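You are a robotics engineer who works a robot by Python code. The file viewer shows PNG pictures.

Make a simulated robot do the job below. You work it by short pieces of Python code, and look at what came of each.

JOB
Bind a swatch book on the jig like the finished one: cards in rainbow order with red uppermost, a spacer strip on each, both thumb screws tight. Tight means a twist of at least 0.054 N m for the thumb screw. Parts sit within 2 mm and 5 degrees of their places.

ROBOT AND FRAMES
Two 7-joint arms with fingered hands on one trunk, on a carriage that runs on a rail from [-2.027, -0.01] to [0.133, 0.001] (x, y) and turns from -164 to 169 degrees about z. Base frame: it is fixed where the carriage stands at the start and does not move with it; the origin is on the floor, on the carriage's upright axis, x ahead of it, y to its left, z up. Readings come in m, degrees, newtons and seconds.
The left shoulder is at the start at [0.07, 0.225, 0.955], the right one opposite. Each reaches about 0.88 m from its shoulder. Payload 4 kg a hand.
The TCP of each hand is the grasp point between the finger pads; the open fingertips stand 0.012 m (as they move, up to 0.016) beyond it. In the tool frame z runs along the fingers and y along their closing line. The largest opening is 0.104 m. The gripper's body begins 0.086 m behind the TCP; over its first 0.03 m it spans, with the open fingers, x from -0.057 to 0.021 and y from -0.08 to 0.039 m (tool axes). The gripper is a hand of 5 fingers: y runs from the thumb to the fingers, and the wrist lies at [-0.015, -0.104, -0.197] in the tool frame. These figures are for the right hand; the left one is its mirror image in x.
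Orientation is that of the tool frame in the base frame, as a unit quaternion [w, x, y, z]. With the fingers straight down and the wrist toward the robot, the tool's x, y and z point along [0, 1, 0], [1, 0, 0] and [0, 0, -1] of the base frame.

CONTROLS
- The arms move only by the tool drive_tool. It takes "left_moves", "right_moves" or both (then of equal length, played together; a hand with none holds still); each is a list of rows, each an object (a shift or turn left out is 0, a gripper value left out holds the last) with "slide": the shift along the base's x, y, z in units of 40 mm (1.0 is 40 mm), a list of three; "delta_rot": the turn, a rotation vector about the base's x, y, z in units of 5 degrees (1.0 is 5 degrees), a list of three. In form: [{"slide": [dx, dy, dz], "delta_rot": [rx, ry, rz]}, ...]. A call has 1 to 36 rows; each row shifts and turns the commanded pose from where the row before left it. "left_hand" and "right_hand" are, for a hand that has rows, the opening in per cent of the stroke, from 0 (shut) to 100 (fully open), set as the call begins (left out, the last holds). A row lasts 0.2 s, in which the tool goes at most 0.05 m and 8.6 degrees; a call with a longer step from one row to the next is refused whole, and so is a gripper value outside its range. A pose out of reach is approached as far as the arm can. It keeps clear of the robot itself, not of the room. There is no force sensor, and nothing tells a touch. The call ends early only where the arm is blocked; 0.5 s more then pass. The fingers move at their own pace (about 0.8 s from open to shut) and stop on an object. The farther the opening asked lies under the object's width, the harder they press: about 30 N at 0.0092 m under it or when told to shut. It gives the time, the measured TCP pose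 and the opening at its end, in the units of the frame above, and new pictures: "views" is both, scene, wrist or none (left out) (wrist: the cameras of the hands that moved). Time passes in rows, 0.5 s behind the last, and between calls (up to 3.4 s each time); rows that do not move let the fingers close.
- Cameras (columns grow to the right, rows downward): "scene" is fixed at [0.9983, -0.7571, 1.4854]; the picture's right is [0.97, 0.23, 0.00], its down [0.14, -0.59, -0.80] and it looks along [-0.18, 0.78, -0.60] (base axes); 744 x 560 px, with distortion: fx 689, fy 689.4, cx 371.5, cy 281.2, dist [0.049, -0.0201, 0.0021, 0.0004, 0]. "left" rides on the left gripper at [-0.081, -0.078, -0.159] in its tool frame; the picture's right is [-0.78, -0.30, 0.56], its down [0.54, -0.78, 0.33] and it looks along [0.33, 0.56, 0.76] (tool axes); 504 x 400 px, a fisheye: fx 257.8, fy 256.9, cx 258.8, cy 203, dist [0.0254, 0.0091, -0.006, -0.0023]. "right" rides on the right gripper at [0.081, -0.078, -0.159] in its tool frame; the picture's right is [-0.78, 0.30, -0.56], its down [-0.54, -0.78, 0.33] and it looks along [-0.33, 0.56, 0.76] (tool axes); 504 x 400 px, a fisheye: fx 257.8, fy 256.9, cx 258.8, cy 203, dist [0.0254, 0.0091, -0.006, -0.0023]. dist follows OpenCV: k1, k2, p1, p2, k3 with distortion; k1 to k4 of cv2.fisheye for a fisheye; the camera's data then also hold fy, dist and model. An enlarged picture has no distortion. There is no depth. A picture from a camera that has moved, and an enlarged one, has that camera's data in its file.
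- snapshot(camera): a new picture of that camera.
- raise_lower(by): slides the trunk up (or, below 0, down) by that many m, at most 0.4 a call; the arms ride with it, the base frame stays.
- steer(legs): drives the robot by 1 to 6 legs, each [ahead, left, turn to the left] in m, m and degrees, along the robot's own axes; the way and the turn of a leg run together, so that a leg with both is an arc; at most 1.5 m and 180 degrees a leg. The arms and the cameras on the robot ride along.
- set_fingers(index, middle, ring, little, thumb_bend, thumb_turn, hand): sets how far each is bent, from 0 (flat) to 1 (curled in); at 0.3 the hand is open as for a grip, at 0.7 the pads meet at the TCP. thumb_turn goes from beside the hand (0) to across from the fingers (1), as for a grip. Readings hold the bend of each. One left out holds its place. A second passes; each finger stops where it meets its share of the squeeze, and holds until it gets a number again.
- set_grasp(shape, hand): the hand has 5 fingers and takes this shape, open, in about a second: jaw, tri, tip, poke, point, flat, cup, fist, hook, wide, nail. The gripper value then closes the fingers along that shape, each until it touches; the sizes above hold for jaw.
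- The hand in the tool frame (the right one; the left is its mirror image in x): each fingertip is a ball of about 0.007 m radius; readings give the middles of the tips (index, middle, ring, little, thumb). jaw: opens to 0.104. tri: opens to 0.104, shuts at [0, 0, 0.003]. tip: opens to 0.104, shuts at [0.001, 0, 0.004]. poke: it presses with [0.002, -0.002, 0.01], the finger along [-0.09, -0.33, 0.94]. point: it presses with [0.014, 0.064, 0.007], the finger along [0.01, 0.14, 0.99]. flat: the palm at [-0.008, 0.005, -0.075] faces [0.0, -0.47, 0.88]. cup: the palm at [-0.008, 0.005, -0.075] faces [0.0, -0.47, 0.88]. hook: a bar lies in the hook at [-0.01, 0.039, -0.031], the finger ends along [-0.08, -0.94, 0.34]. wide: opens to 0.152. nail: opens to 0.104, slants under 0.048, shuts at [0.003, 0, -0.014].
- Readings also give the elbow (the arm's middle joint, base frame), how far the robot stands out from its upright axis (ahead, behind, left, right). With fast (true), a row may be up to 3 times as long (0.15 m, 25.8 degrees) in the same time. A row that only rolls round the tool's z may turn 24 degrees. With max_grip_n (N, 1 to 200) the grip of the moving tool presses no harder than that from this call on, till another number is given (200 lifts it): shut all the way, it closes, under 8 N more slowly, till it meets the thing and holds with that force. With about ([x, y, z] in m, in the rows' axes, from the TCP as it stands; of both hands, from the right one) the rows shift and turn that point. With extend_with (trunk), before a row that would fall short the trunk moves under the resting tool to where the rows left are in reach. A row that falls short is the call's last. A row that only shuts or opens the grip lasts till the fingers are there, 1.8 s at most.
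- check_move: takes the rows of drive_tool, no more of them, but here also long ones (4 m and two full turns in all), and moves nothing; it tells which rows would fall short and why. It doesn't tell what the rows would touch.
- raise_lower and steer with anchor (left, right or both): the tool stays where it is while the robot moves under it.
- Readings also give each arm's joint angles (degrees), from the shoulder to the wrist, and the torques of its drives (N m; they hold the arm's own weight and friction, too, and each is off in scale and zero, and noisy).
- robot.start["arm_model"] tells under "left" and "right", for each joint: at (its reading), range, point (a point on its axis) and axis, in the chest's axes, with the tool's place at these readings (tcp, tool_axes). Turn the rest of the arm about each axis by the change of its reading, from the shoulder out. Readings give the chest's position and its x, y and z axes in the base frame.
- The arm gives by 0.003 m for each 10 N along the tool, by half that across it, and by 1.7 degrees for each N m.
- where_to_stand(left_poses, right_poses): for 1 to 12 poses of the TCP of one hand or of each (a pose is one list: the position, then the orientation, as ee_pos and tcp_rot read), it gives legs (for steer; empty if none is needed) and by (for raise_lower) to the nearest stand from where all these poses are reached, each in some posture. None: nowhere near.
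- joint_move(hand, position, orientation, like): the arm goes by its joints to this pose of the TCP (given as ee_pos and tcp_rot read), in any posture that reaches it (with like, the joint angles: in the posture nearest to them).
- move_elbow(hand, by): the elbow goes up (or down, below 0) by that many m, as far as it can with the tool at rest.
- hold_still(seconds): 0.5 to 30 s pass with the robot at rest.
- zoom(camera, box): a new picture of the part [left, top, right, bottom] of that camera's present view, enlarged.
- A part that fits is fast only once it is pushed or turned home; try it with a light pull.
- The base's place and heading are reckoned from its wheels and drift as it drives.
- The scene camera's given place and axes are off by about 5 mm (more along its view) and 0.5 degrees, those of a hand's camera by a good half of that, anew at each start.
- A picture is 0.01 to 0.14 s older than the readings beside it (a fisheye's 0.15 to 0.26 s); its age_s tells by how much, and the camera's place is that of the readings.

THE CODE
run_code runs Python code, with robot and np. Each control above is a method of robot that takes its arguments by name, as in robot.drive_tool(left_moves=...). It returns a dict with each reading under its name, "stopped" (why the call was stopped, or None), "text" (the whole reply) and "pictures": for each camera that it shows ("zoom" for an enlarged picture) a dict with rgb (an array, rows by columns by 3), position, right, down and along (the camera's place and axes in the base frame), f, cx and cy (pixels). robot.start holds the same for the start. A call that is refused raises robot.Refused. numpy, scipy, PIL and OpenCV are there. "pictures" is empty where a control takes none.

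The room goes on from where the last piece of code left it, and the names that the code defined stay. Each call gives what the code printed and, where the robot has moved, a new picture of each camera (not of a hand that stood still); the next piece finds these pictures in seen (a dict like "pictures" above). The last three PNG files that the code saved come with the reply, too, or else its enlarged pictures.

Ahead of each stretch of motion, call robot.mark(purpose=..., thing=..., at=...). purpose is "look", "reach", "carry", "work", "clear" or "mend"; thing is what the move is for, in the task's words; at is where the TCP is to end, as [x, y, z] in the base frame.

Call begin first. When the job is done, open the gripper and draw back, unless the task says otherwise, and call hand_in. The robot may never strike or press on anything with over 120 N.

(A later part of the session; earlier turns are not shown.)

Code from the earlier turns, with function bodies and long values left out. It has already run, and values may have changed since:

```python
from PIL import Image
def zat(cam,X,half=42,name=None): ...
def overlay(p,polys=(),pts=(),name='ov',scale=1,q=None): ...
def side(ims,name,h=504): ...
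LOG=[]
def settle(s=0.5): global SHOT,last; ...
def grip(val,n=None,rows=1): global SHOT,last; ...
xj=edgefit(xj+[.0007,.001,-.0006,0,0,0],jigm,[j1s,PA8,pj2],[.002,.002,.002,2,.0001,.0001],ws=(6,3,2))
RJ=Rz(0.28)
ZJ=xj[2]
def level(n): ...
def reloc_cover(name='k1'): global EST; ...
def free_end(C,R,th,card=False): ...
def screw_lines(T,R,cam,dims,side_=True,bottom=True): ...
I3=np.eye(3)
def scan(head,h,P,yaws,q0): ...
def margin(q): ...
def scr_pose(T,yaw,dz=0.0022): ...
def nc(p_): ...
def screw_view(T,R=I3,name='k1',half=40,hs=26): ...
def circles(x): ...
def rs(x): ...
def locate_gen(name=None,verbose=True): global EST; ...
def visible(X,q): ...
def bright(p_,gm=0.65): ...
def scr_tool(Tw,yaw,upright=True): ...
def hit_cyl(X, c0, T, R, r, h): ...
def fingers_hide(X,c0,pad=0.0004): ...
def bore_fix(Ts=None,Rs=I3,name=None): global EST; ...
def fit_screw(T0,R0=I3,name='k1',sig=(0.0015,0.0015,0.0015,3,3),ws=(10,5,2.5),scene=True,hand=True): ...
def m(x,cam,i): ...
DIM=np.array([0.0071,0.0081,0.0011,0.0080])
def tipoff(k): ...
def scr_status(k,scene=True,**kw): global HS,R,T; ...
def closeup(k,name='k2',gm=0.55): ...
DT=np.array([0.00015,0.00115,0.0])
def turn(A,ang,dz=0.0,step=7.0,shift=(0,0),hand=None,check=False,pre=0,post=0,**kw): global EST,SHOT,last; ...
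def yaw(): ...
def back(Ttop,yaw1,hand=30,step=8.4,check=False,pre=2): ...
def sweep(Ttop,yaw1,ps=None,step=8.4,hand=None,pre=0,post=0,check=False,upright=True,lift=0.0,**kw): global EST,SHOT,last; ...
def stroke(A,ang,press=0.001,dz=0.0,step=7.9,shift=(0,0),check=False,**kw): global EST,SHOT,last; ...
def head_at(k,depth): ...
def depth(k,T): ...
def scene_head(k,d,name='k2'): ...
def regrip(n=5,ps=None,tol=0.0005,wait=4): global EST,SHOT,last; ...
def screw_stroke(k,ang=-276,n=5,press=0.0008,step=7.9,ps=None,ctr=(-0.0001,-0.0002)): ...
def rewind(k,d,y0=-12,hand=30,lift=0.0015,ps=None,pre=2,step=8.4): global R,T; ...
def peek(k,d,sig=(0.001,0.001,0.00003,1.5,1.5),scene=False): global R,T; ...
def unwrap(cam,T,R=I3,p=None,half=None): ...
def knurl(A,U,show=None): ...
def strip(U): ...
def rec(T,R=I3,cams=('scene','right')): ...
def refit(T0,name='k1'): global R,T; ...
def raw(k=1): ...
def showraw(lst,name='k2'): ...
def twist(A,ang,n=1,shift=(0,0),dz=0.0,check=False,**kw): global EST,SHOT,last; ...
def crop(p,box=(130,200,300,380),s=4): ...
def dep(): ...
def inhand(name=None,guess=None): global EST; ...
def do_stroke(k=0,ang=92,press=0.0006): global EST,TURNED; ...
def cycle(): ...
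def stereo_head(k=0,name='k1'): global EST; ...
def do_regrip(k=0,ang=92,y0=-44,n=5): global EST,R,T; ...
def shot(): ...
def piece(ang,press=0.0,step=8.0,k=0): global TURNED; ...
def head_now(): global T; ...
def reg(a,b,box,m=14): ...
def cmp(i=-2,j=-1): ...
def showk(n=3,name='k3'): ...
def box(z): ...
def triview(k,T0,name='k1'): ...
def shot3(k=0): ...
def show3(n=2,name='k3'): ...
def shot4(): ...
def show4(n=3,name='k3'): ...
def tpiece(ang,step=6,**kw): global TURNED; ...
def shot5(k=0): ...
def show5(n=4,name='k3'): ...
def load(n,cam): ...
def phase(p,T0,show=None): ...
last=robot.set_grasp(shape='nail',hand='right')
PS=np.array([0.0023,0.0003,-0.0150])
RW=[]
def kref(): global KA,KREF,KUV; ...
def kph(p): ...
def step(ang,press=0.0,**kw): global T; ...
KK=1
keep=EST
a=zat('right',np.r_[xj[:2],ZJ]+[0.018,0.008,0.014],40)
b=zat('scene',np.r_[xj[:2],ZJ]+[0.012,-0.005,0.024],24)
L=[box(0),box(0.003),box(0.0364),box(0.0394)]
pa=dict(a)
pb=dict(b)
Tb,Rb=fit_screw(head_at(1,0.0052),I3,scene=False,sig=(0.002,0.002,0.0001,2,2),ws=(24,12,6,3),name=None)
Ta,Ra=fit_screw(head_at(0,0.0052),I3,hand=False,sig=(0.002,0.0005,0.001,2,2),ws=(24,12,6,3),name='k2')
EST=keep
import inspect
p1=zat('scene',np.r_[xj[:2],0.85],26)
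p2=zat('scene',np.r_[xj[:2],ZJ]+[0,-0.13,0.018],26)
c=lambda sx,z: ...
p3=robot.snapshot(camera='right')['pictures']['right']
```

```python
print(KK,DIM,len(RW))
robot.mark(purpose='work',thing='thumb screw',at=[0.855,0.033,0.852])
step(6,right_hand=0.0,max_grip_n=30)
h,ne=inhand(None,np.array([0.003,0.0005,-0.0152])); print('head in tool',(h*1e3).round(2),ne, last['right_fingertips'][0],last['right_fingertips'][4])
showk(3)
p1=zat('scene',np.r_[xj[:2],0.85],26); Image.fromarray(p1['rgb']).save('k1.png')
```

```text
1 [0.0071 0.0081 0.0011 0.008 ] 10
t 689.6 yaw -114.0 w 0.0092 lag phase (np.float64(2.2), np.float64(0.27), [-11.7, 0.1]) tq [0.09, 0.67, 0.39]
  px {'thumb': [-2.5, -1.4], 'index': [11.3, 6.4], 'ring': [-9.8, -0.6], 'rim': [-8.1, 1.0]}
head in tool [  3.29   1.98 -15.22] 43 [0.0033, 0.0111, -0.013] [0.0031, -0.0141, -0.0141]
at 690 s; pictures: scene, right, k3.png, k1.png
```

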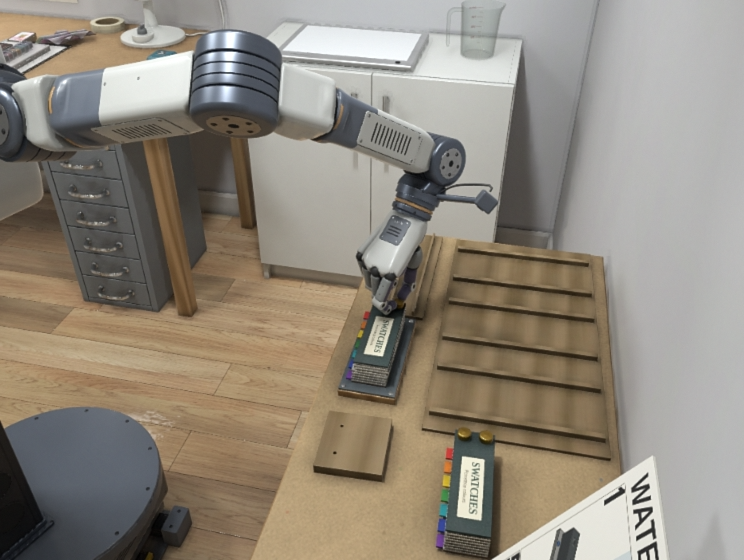

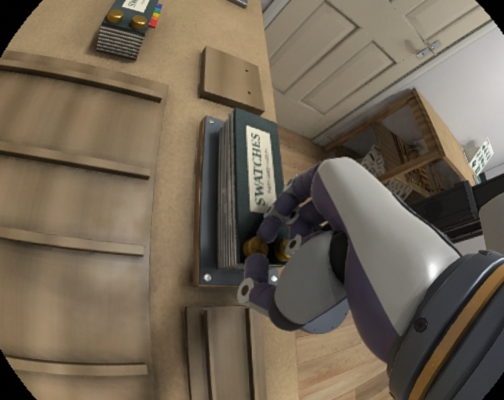

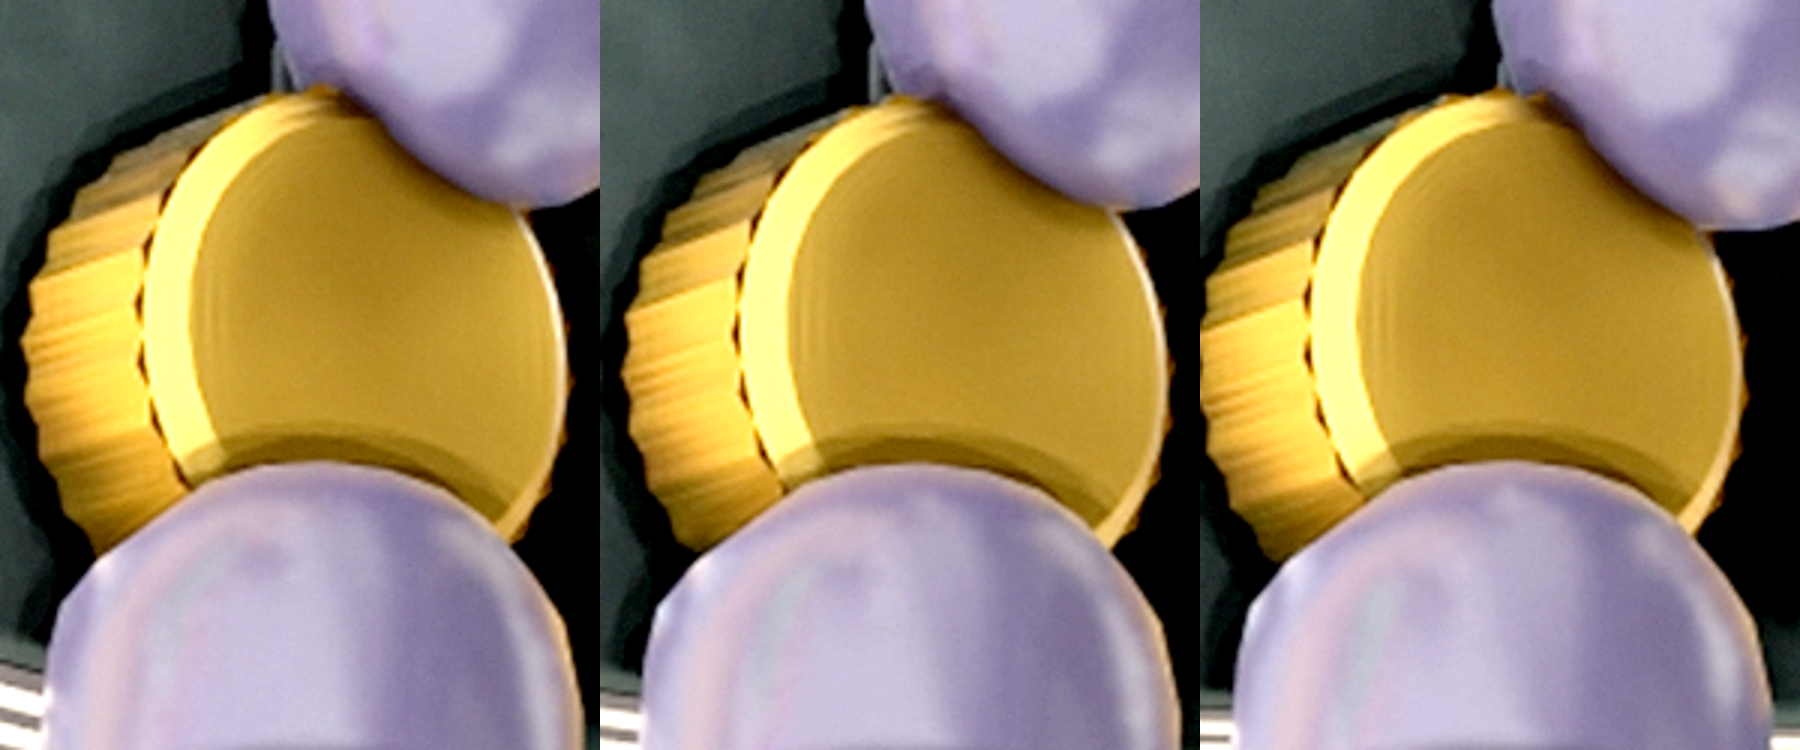

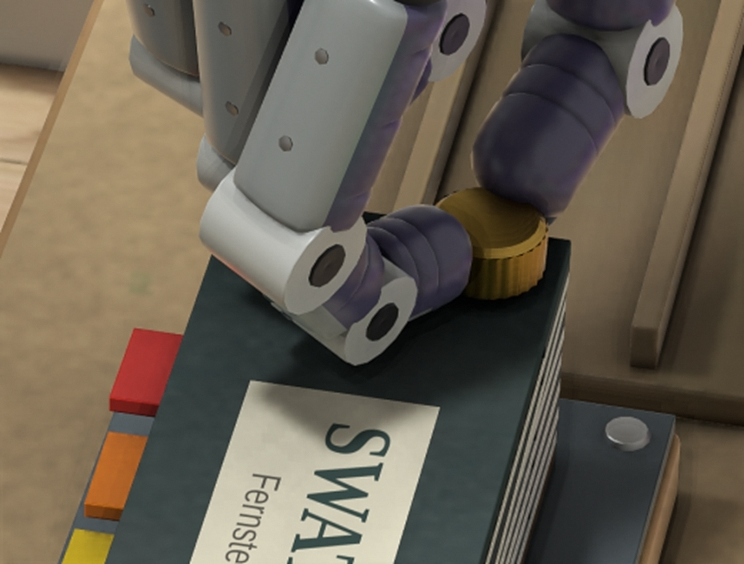

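```python
for a in RW: print(round(a[0],1),kph(a[1]))
side([crop(a[1],(100,170,200,370),5) for a in RW[-4:]],'k3',h=1000)
```

```text
-60.0 (np.float64(8.5), np.float64(0.6), [2.6, -2.1])
-60.0 (np.float64(7.3), np.float64(0.57), [0.0, 0.0])
-66.0 (np.float64(6.2), np.float64(0.51), [-2.2, 1.1])
-72.0 (np.float64(8.5), np.float64(0.53), [-6.7, -1.0])
-78.0 (np.float64(12.7), np.float64(0.61), [-0.6, 0.2])
-84.0 (np.float64(3.0), np.float64(0.66), [3.2, 1.0])
-90.0 (np.float64(3.4), np.float64(0.67), [0.4, 1.2])
-96.0 (np.float64(3.2), np.float64(0.66), [-4.4, -1.4])
-102.0 (np.float64(9.1), np.float64(0.66), [-16.3, -4.9])
-108.0 (np.float64(1.8), np.float64(0.68), [-17.2, -2.5])
-114.0 (np.float64(2.2), np.float64(0.27), [-11.7, 0.1])
at 690 s; pictures: k3.png
```

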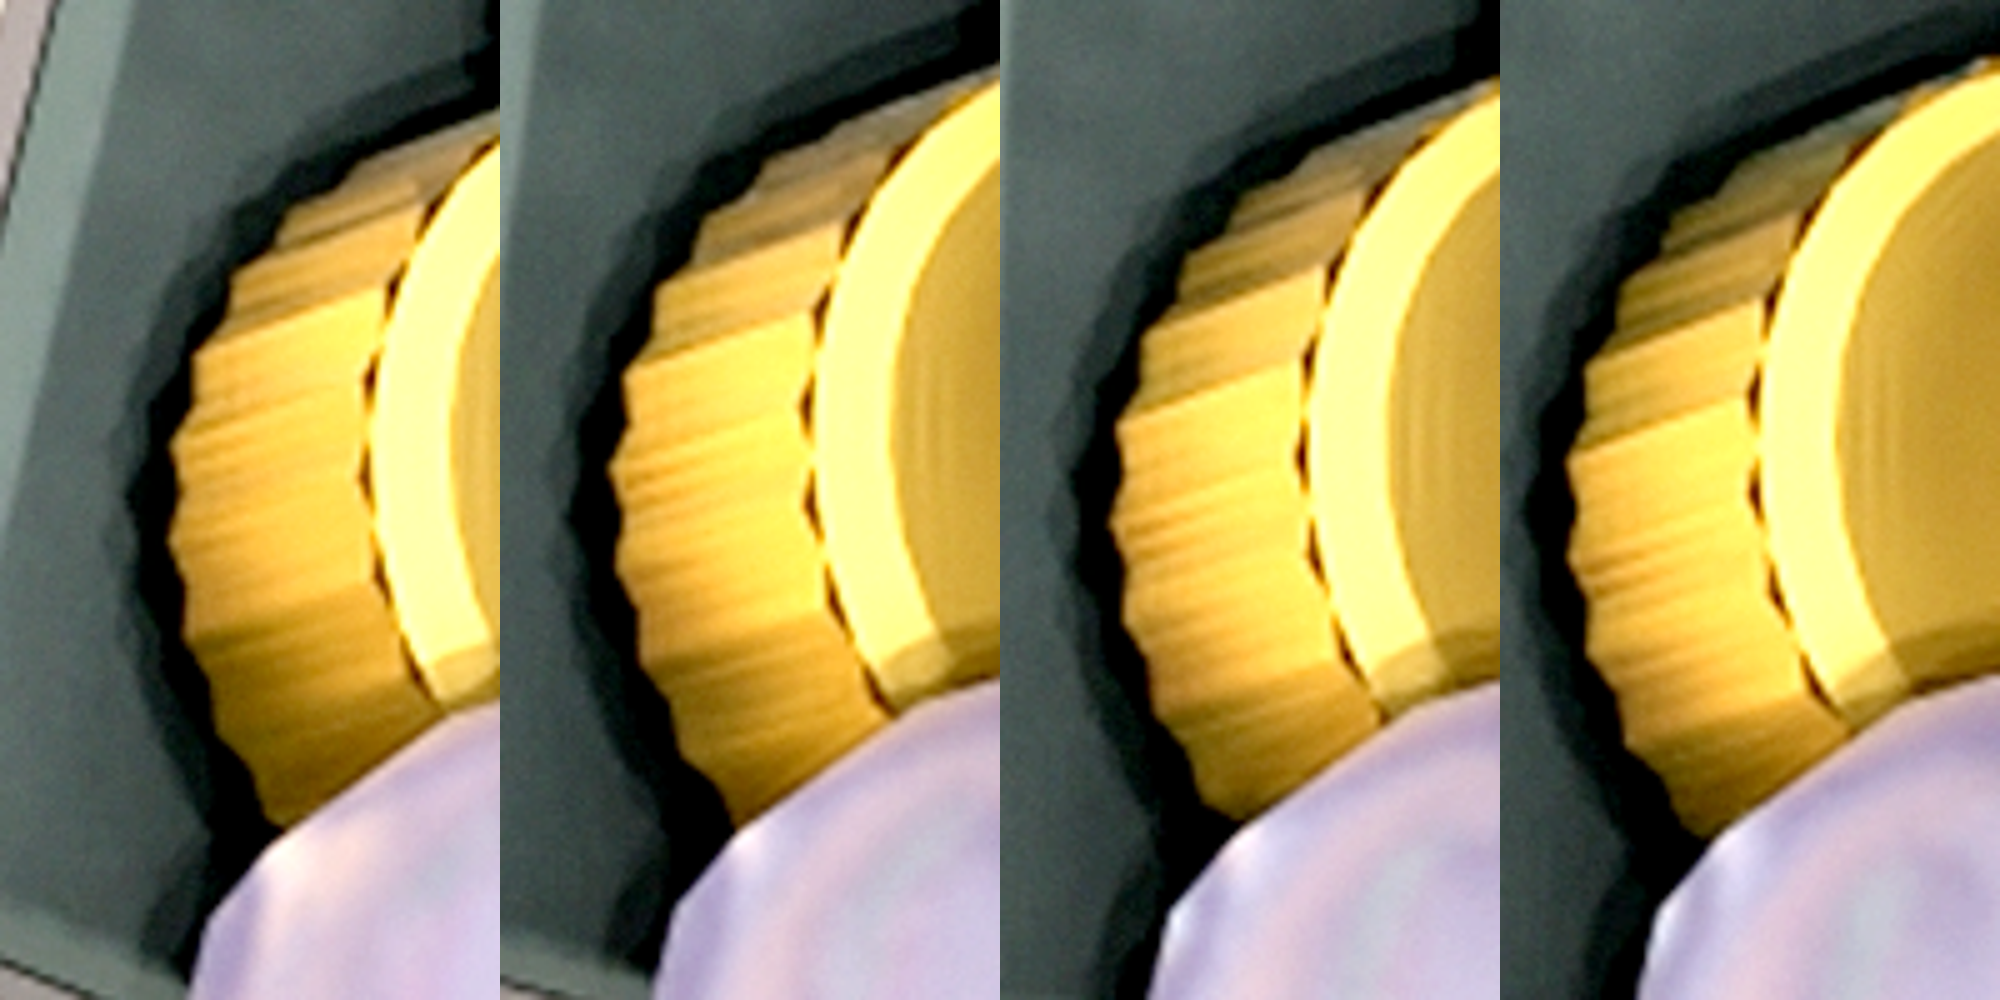

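```python
print(PS,DT,EST[0]); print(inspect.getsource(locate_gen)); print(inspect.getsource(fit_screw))
locate_gen(); print(EST[0], last['right_ee_pos'])
sweep(head_at(0,0.0052),-60,check=True,lift=0.003)
```

```text
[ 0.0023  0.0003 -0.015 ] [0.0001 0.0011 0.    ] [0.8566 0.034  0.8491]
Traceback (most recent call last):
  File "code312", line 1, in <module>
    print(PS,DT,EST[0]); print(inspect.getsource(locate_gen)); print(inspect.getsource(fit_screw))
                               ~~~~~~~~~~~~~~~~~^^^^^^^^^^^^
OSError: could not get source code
at 690 s; pictures: none, as the robot has not moved
```

```python
e0=EST
locate_gen(); print(e0[0].round(4),EST[0].round(4), last['right_ee_pos'], yaw())
print(head_at(0,0.0052),head_at(1,0.0052))
sweep(head_at(0,0.0052),-60,check=True,lift=0.003)
```

```text
riv 2 corners 2 refine [0.1  0.08 0.15] true-est mm [-1.8  0.2  1.7] [0.03 0.07 0.09] true-read [ 0.1  0.8 -1.4]
[0.8566 0.034  0.8491] [0.8547 0.0343 0.8507] [0.8546, 0.0335, 0.8521] -113.95339578138447
[0.8325 0.0314 0.8642] [0.8585 0.0315 0.8642]
ang 54.0 shift [-24.27  -1.63  -1.56] tilt fix [-0.19 -0.1  -0.  ] end [0.831  0.0296 0.8492]
8 every row is in reach
at 690 s; pictures: scene, 2779_zoom.png, 2780_zoom.png, 2781_zoom.png
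```

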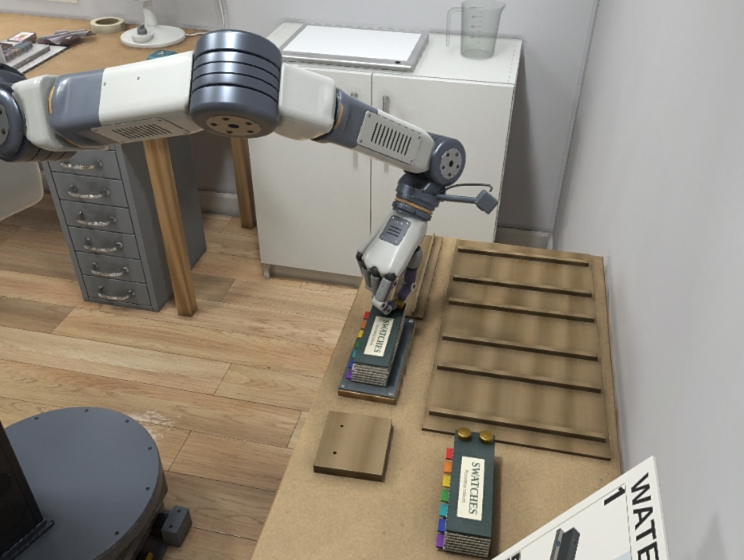

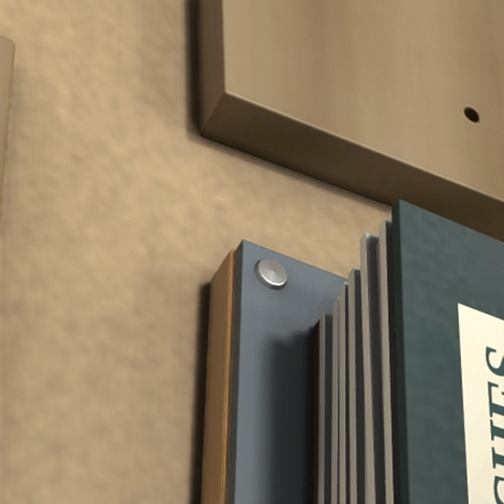

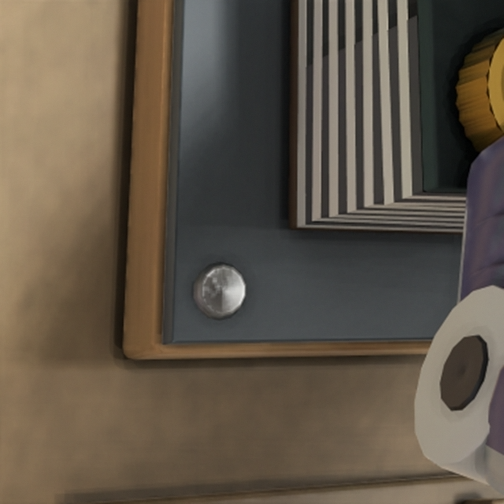

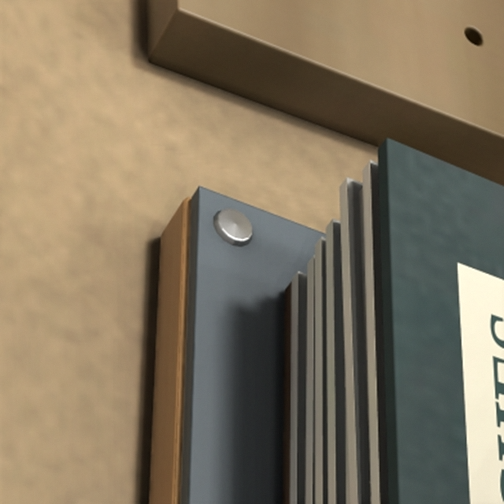

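```python
EST=e0
robot.mark(purpose='reach',thing='thumb screw',at=[0.831,0.030,0.850])
sweep(head_at(0,0.0052)+[0,0,0.0003],-60,hand=24,pre=2,lift=0.003)
settle()
locate_gen()
T,R_=fit_screw(head_at(0,0.0052),I3,sig=(0.001,0.001,0.001,2,2),name='k1')
print(depth(0,T),'head in tool',(EST[1].T@(T-EST[0])*1e3).round(2))
p2=zat('scene',np.r_[xj[:2],ZJ]+[0,-0.13,0.018],26)
im=overlay(p2,[np.array([c(-1,0),c(1,0),c(1,0.0394),c(-1,0.0394),c(-1,0)])],name='k2')
p1=zat('scene',np.r_[xj[:2],0.85],26); Image.fromarray(p1['rgb']).save('k3.png')
```

```text
ang 54.0 shift [-26.06  -1.41   0.4 ] tilt fix [-0.15 -0.03 -0.  ] end [0.831  0.0296 0.8495]
t692.6 pos [0.8298 0.0289 0.8494] err mm [-0.5 -1.6 -0.1] deg [-0.58 -0.04  0.02] w 0.0258 stopped None 
 q [-4.2, 122.4, -40.3, 107.4, -93.4, 69.6, -37.3] chest z 1.1053 tips [0.0021, 0.02, -0.013] [0.0029, -0.0212, -0.0159]
riv 2 corners 2 refine [-0.06 -0.03  0.09] true-est mm [-1.2 -0.1  0.4] [-0.41  0.07 -0.02] true-read [-0.8  1.5  0.4]
edges [(96, 102), (23, 102)] med 0.6
screw shift [-0.01  0.1  -0.16] top in tool [  3.33   0.76 -14.15] axis lean x,y [-0.6 -0.1]
[-0.01  0.1  -5.36] head in tool [  3.33   0.76 -14.15]
at 693 s; pictures: scene, right, k1.png, k2.png, k3.png
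```

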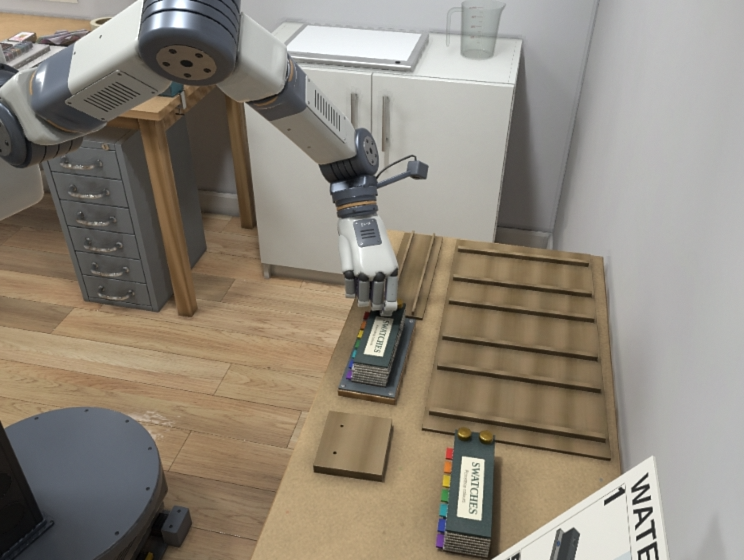

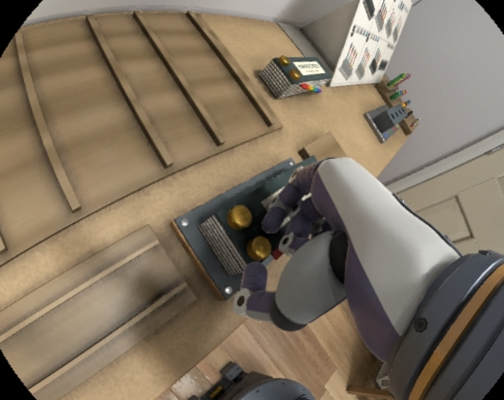

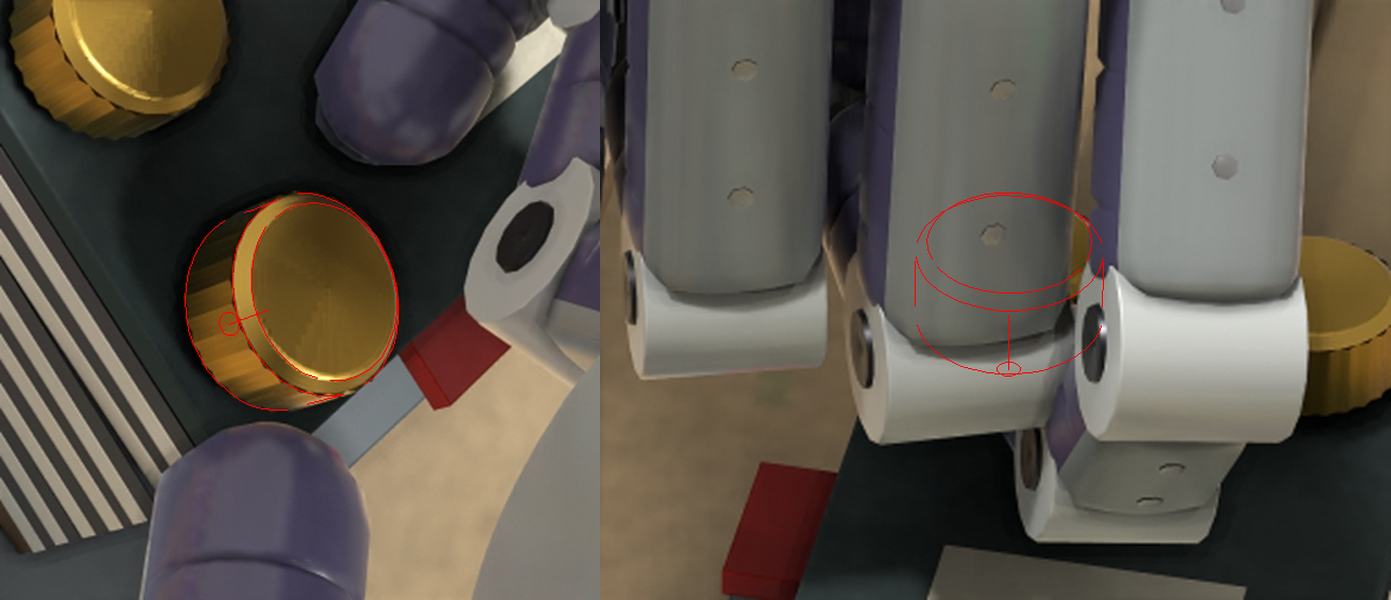

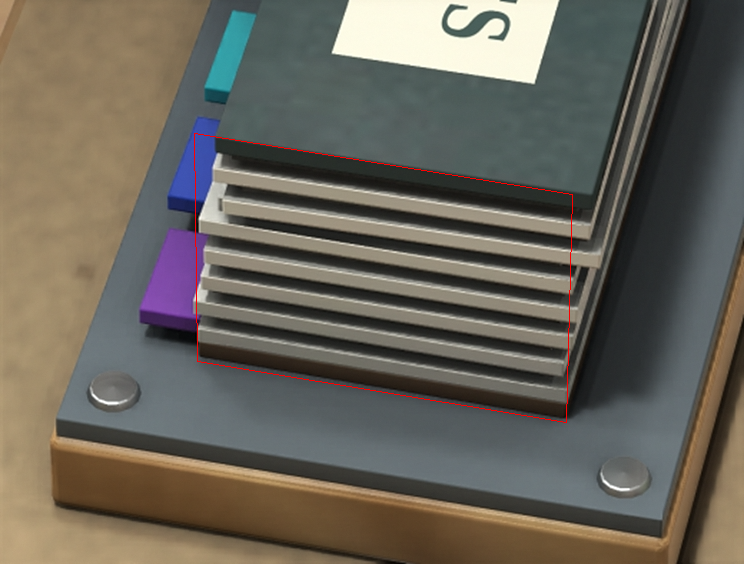

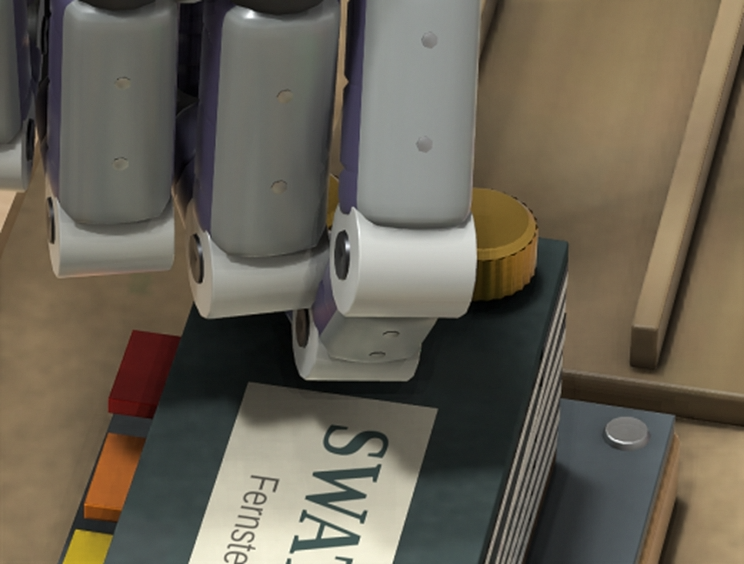

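```python
robot.mark(purpose='work',thing='thumb screw',at=[0.831,0.030,0.850])
KK=0
regrip(5,ps=np.array([0.0021,0.0003,-0.0151]))
grip(0,20)
settle()
RW1=list(RW); RW.clear()
shot(); h,ne=inhand(None,np.array([0.003,0.0005,-0.0152])); kref(); print((h*1e3).round(2),ne,kph(RW[-1][1]))
side([crop(a[1],(115,150,315,400),3) for a in (RW1[1],RW[-1])],'k3',h=750)
```

```text
regrip shift [ 1.3   0.21 -0.95]
t694.6 pos [0.8312 0.0308 0.8506] err mm [0.7 0.2 1.7] deg [-0.18 -0.11  0.04] w 0.011 stopped None 
 q [-4.4, 122.1, -40.1, 107.0, -93.4, 69.7, -37.4] chest z 1.1053 tips [0.0038, 0.0113, -0.0129] [0.0028, -0.0145, -0.0149]
t695.4 pos [0.8315 0.0309 0.8509] err mm [1.  0.3 2. ] deg [-0.18 -0.11  0.04] w 0.0097 stopped None 
 q [-4.4, 122.2, -40.1, 107.0, -93.4, 69.7, -37.4] chest z 1.1053 tips [0.0038, 0.0113, -0.0129] [0.0019, -0.0141, -0.0154]
[  1.84  -0.17 -15.22] 56 (np.float64(10.2), np.float64(0.61), [0.0, 0.0])
at 696 s; pictures: scene, right, k3.png
```

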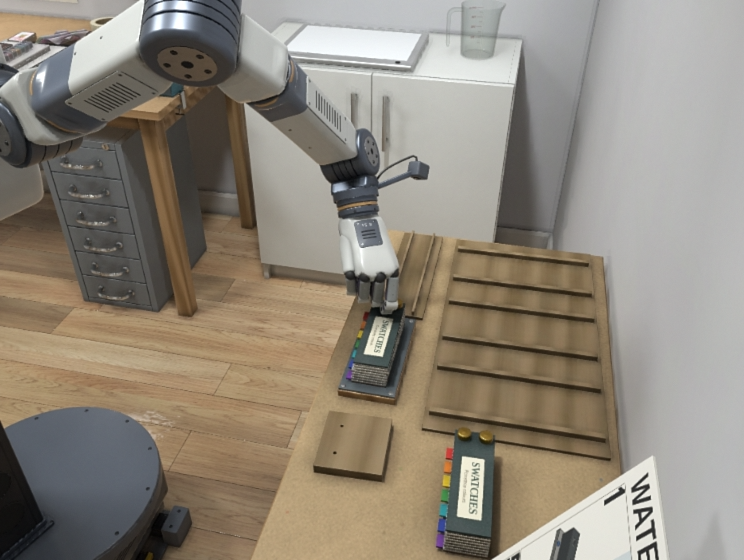

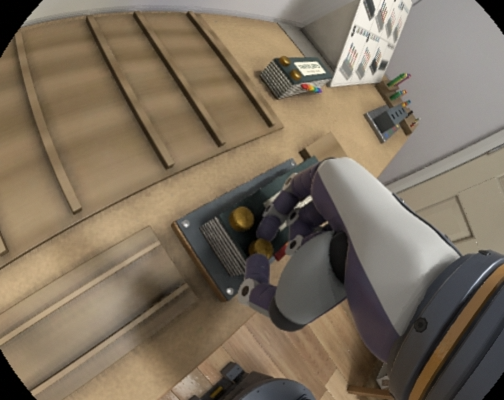

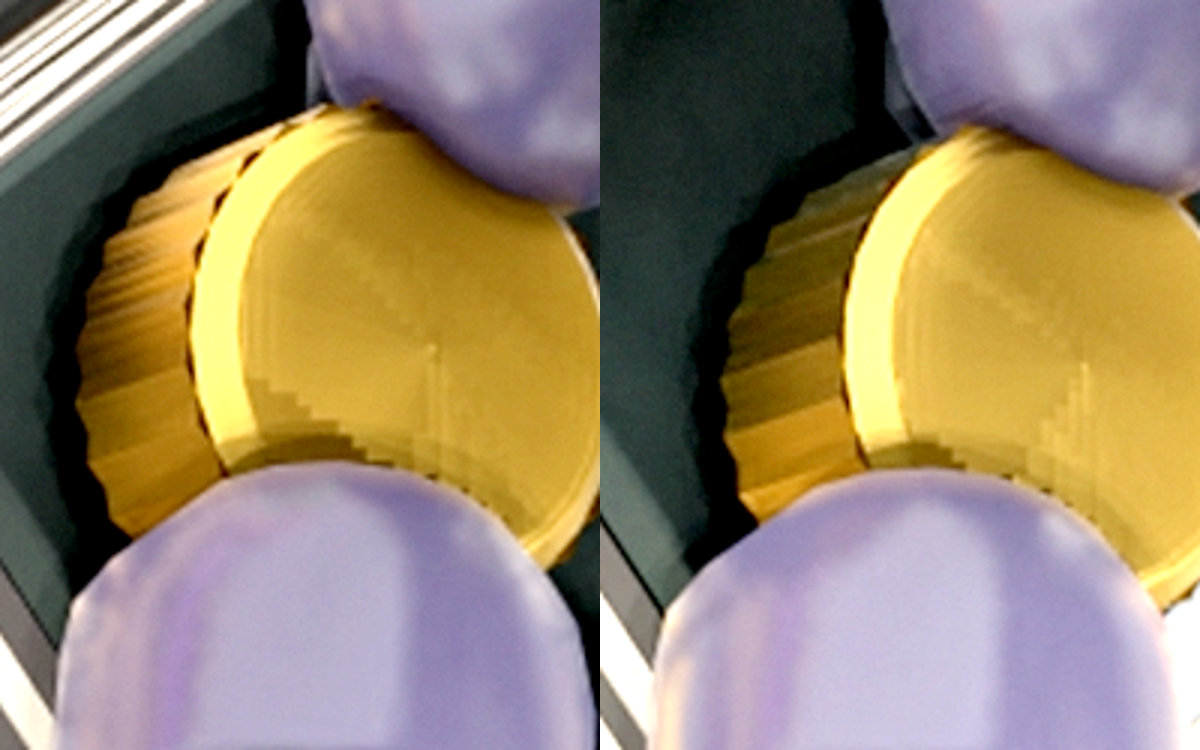

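```python
step(6)
step(6)
showk(3)
h2,ne=inhand(None,np.array([0.002,0.0,-0.0152])); print((h2*1e3).round(2),ne)
```

```text
t 697.3 yaw -66.0 w 0.0095 lag phase (np.float64(0.8), np.float64(0.63), [2.7, 1.1]) tq [-0.19, 0.82, 0.24]
  px {'thumb': [4.6, 3.2], 'index': [6.1, 3.7], 'ring': [2.8, 1.0], 'rim': [1.8, 1.5]}
t 698.7 yaw -72.0 w 0.009 lag phase (np.float64(5.3), np.float64(0.64), [3.9, 3.7]) tq [-0.04, 0.72, 0.18]
  px {'thumb': [5.6, 3.1], 'index': [-1.0, 2.0], 'ring': [1.1, 2.7], 'rim': [-0.1, 1.2]}
[  1.37  -0.4  -15.21] 53
at 699 s; pictures: scene, right, k3.png
```

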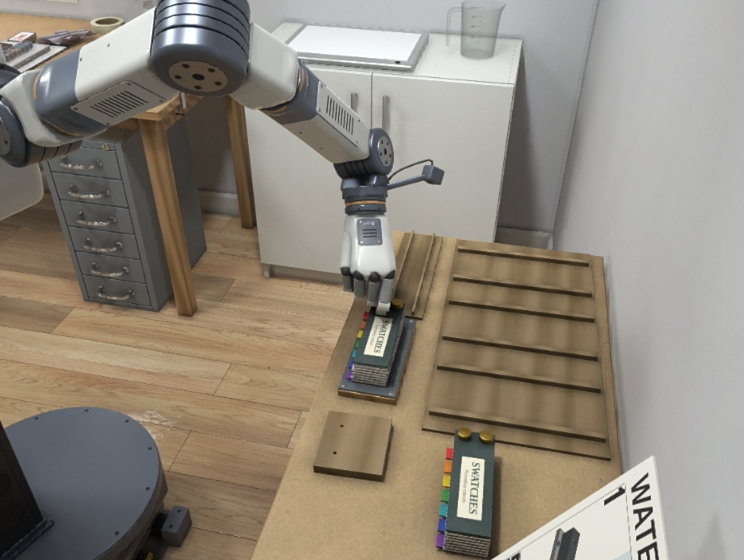

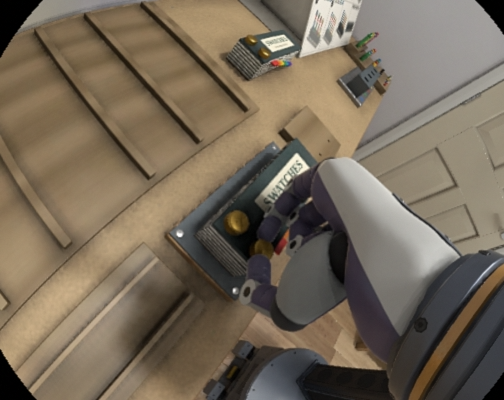

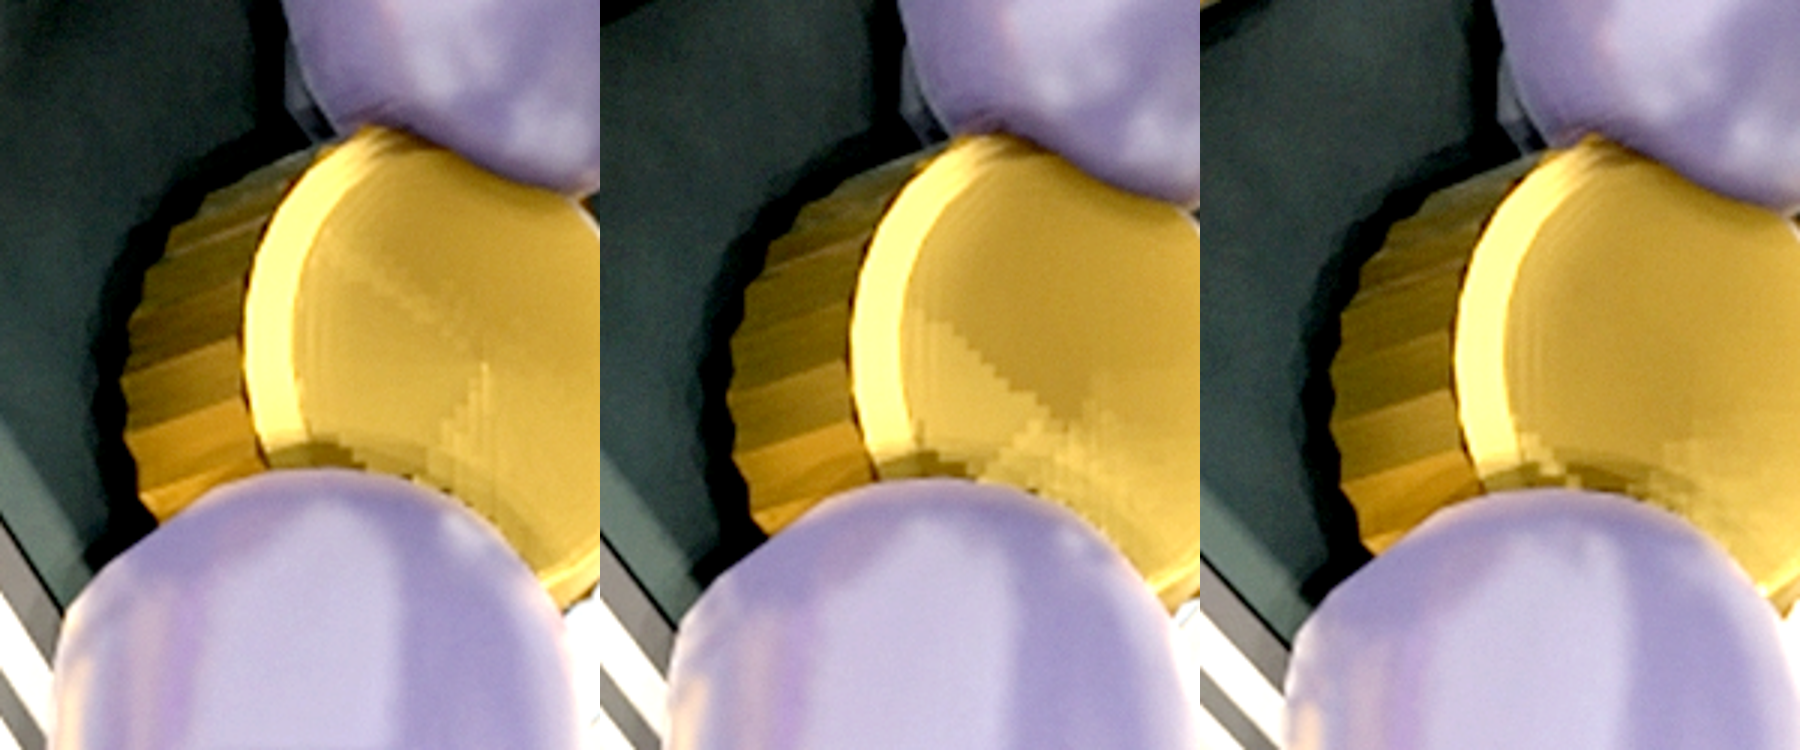

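```python
step(6)
step(6)
showk(3)
h2,ne=inhand(None,np.array([0.002,0.0,-0.0152])); print((h2*1e3).round(2),ne,last['right_fingertips'][0],last['right_fingertips'][4])
```

```text
t 699.7 yaw -78.0 w 0.009 lag phase (np.float64(9.5), np.float64(0.64), [9.0, 6.9]) tq [0.16, 0.71, 0.28]
  px {'thumb': [9.6, 4.5], 'index': [0.0, -0.4], 'ring': [5.1, 3.2], 'rim': [3.8, 2.4]}
t 700.8 yaw -84.0 w 0.009 lag phase (np.float64(3.3), np.float64(0.59), [-1.7, 2.0]) tq [0.14, 0.6, 0.31]
  px {'thumb': [-2.0, -4.2], 'index': [-0.1, 1.1], 'ring': [-11.0, -4.3], 'rim': [-5.1, -0.8]}
[  1.96  -0.34 -15.25] 54 [0.003, 0.0106, -0.0131] [0.0009, -0.0132, -0.0147]
at 701 s; pictures: scene, right, k3.png
```

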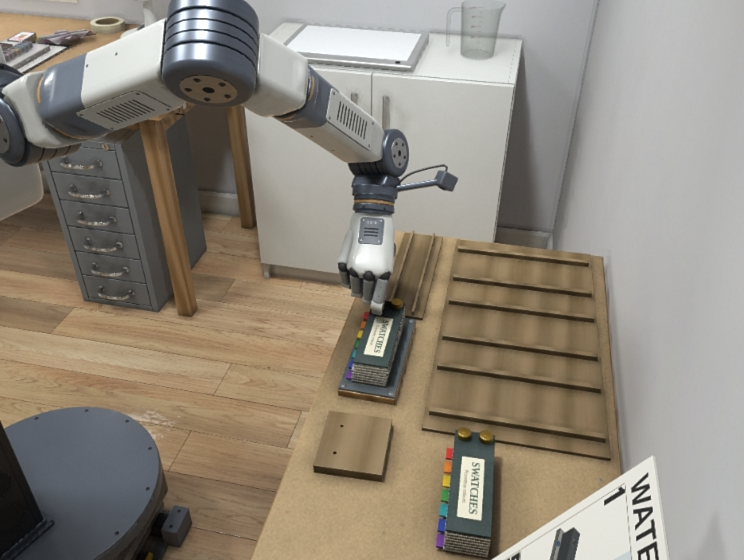

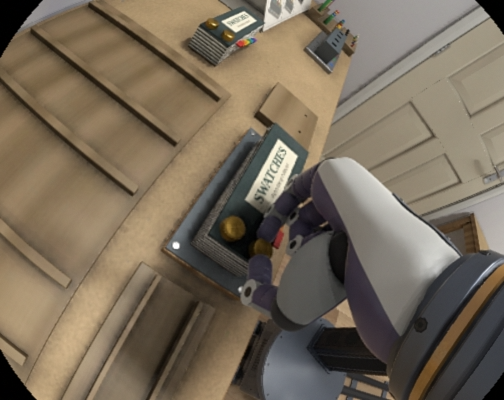

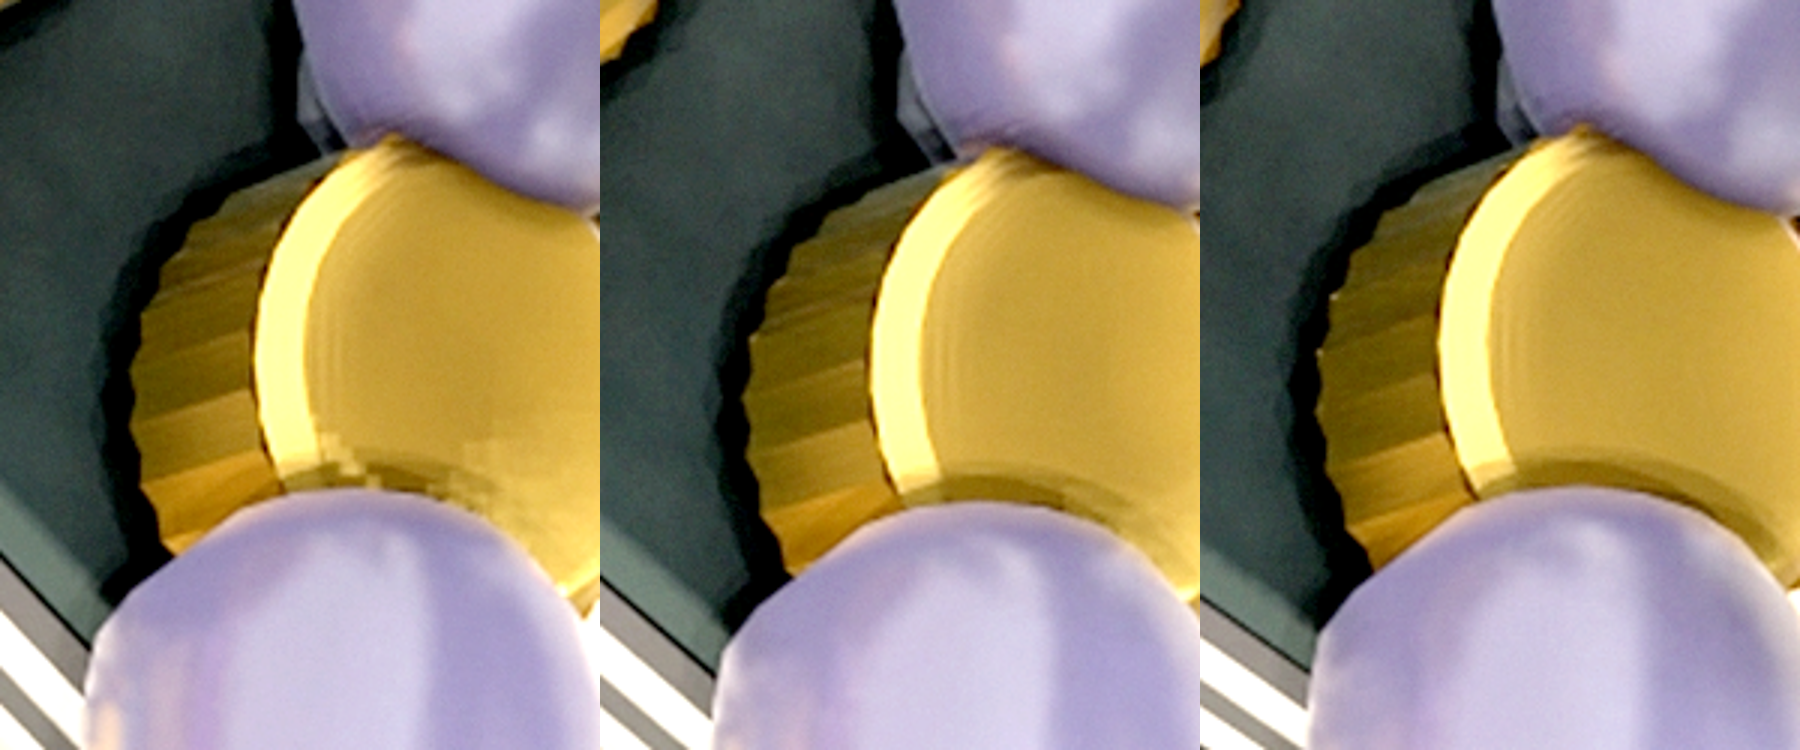

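```python
step(6,right_hand=0.0,max_grip_n=30)
showk(3)
h2,ne=inhand(None,np.array([0.002,0.0,-0.0152])); print((h2*1e3).round(2),ne,last['right_fingertips'][0],last['right_fingertips'][4])
```

```text
t 702.1 yaw -90.0 w 0.0087 lag phase (np.float64(8.3), np.float64(0.64), [-4.3, -2.1]) tq [0.33, 0.56, 0.33]
  px {'thumb': [1.2, -1.1], 'index': [-3.2, -2.7], 'ring': [-2.9, -2.9], 'rim': [-2.9, -3.2]}
[  2.33  -0.24 -15.25] 54 [0.0025, 0.0119, -0.0134] [0.0009, -0.0132, -0.0147]
at 702 s; pictures: scene, right, k3.png
```

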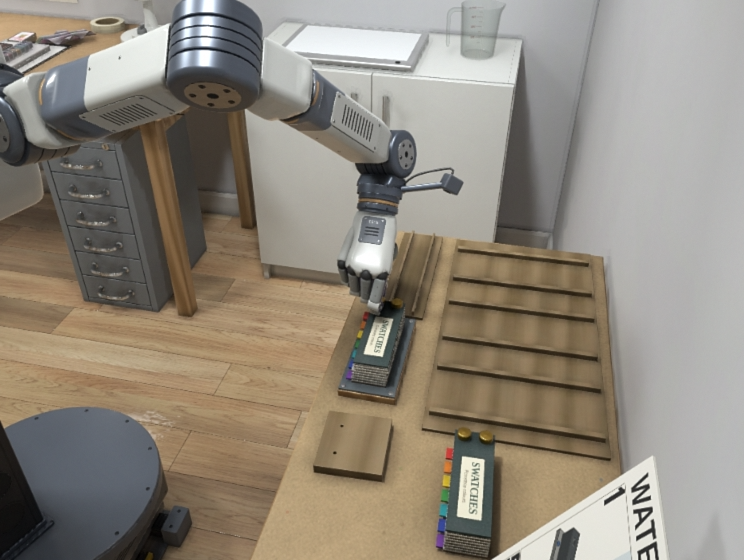

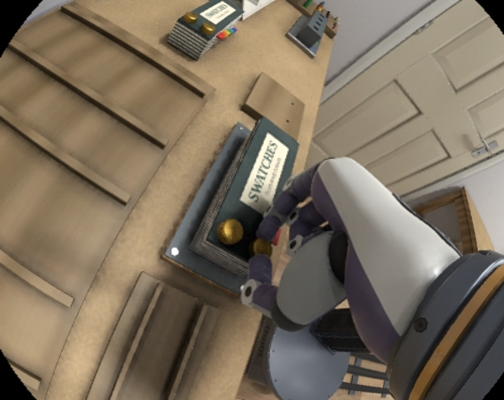

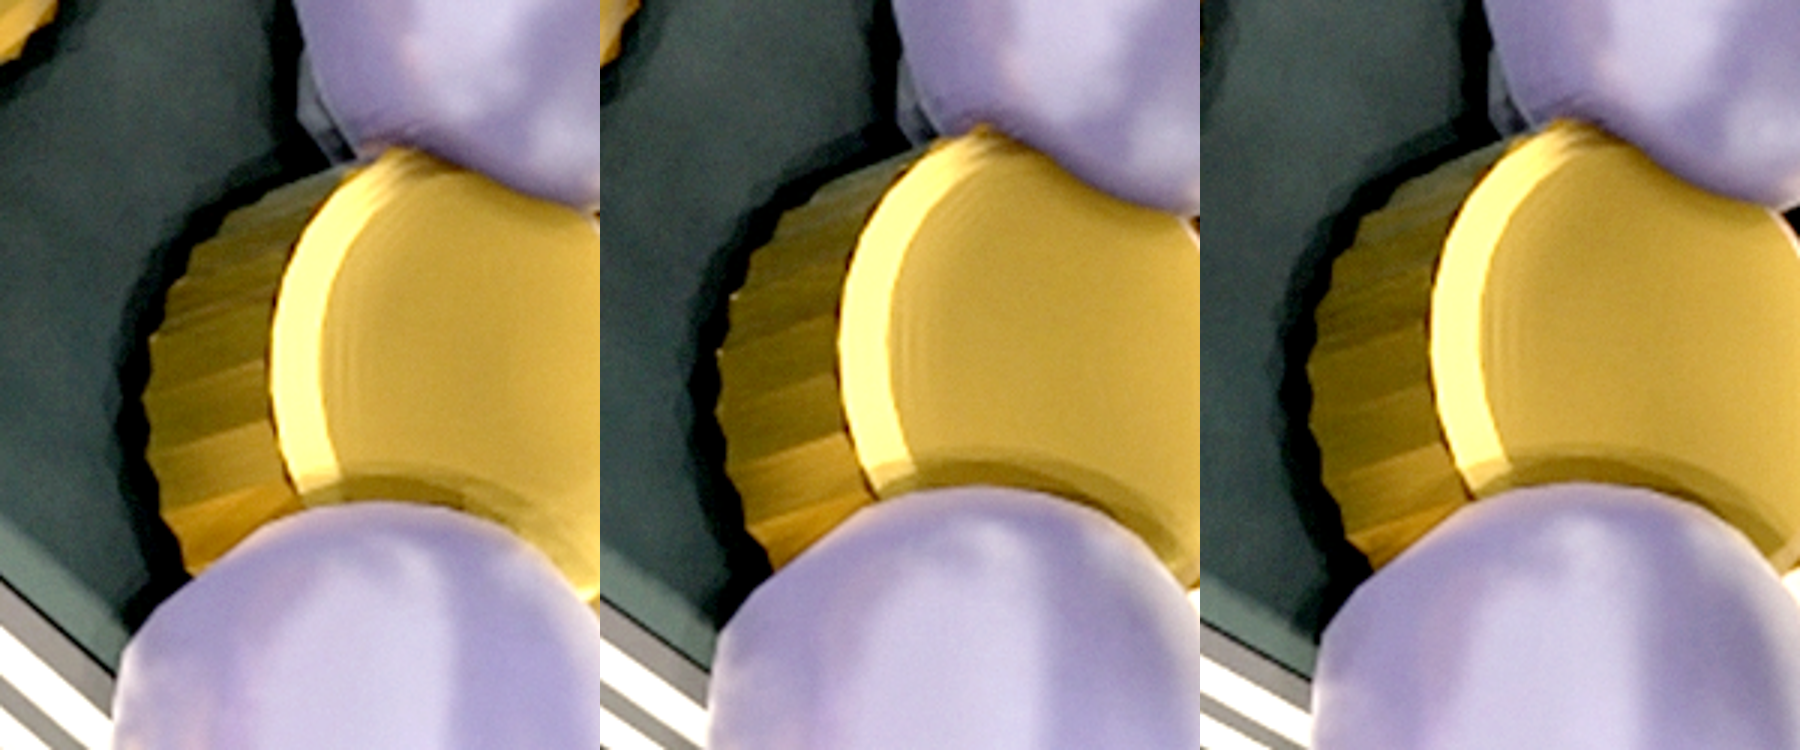

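```python
BX=dict(thumb=(135,335,335,470),index=(205,40,365,165),ring=(168,185,225,285))
def cum(L,ref):
    for y_,p in L:
        print(round(y_),{n:reg(ref,p,bx,m=30).round(1).tolist() for n,bx in BX.items()})
ref=RW1[0][1]
print('screw1'); cum(RW1,ref); print('screw2'); cum(RW,ref)
def row(L): return np.hstack([np.asarray(crop(a[1],(100,100,400,440),1).convert('RGB') if hasattr(crop(a[1],(100,100,400,440),1),'convert') else crop(a[1],(100,100,400,440),1)) for a in L])
a=row([RW1[i] for i in (0,1,4,6,7,9,10)]); b=row(RW); b=np.pad(b,((0,0),(0,a.shape[1]-b.shape[1]),(0,0)))
Image.fromarray(np.vstack([a,b]).astype(np.uint8)).save('k3.png')
```

```text
screw1
-60 {'thumb': [0.0, -0.0], 'index': [-0.0, 0.0], 'ring': [0.0, 0.0]}
-60 {'thumb': [2.5, -2.6], 'index': [-2.1, 3.9], 'ring': [-2.6, 2.1]}
-66 {'thumb': [0.6, -3.6], 'index': [16.1, -28.1], 'ring': [-4.9, 3.1]}
-72 {'thumb': [-0.9, -4.5], 'index': [-10.9, 1.6], 'ring': [-9.0, 0.3]}
-78 {'thumb': [8.7, 0.4], 'index': [-11.7, 1.1], 'ring': [-3.3, 1.6]}
-84 {'thumb': [14.8, 3.2], 'index': [-12.3, 0.2], 'ring': [0.9, 2.3]}
-90 {'thumb': [11.1, 2.8], 'index': [-12.8, 1.4], 'ring': [-1.9, 2.4]}
-96 {'thumb': [4.8, -0.1], 'index': [-12.7, 1.3], 'ring': [-7.0, 0.8]}
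-102 {'thumb': [-1.7, -2.8], 'index': [-13.5, 3.6], 'ring': [-19.0, -3.0]}
-108 {'thumb': [-2.4, -2.0], 'index': [-14.4, 4.1], 'ring': [-19.9, -0.1]}
-114 {'thumb': [-4.8, -3.0], 'index': [-4.6, 9.3], 'ring': [-30.0, -0.7]}
screw2
-60 {'thumb': [0.1, -0.2], 'index': [-9.8, 3.4], 'ring': [15.0, 6.5]}
-66 {'thumb': [4.7, 3.1], 'index': [-3.8, 6.5], 'ring': [17.5, 8.3]}
-72 {'thumb': [10.0, 7.1], 'index': [-4.7, 8.4], 'ring': [18.8, 10.0]}
-78 {'thumb': [19.6, 11.7], 'index': [-4.6, 8.0], 'ring': [24.1, 13.1]}
-84 {'thumb': [17.8, 6.4], 'index': [-4.8, 9.1], 'ring': [13.4, 8.2]}
-90 {'thumb': [19.0, 5.6], 'index': [-8.0, 6.6], 'ring': [10.4, 5.3]}
at 702 s; pictures: none, as the robot has not moved
```

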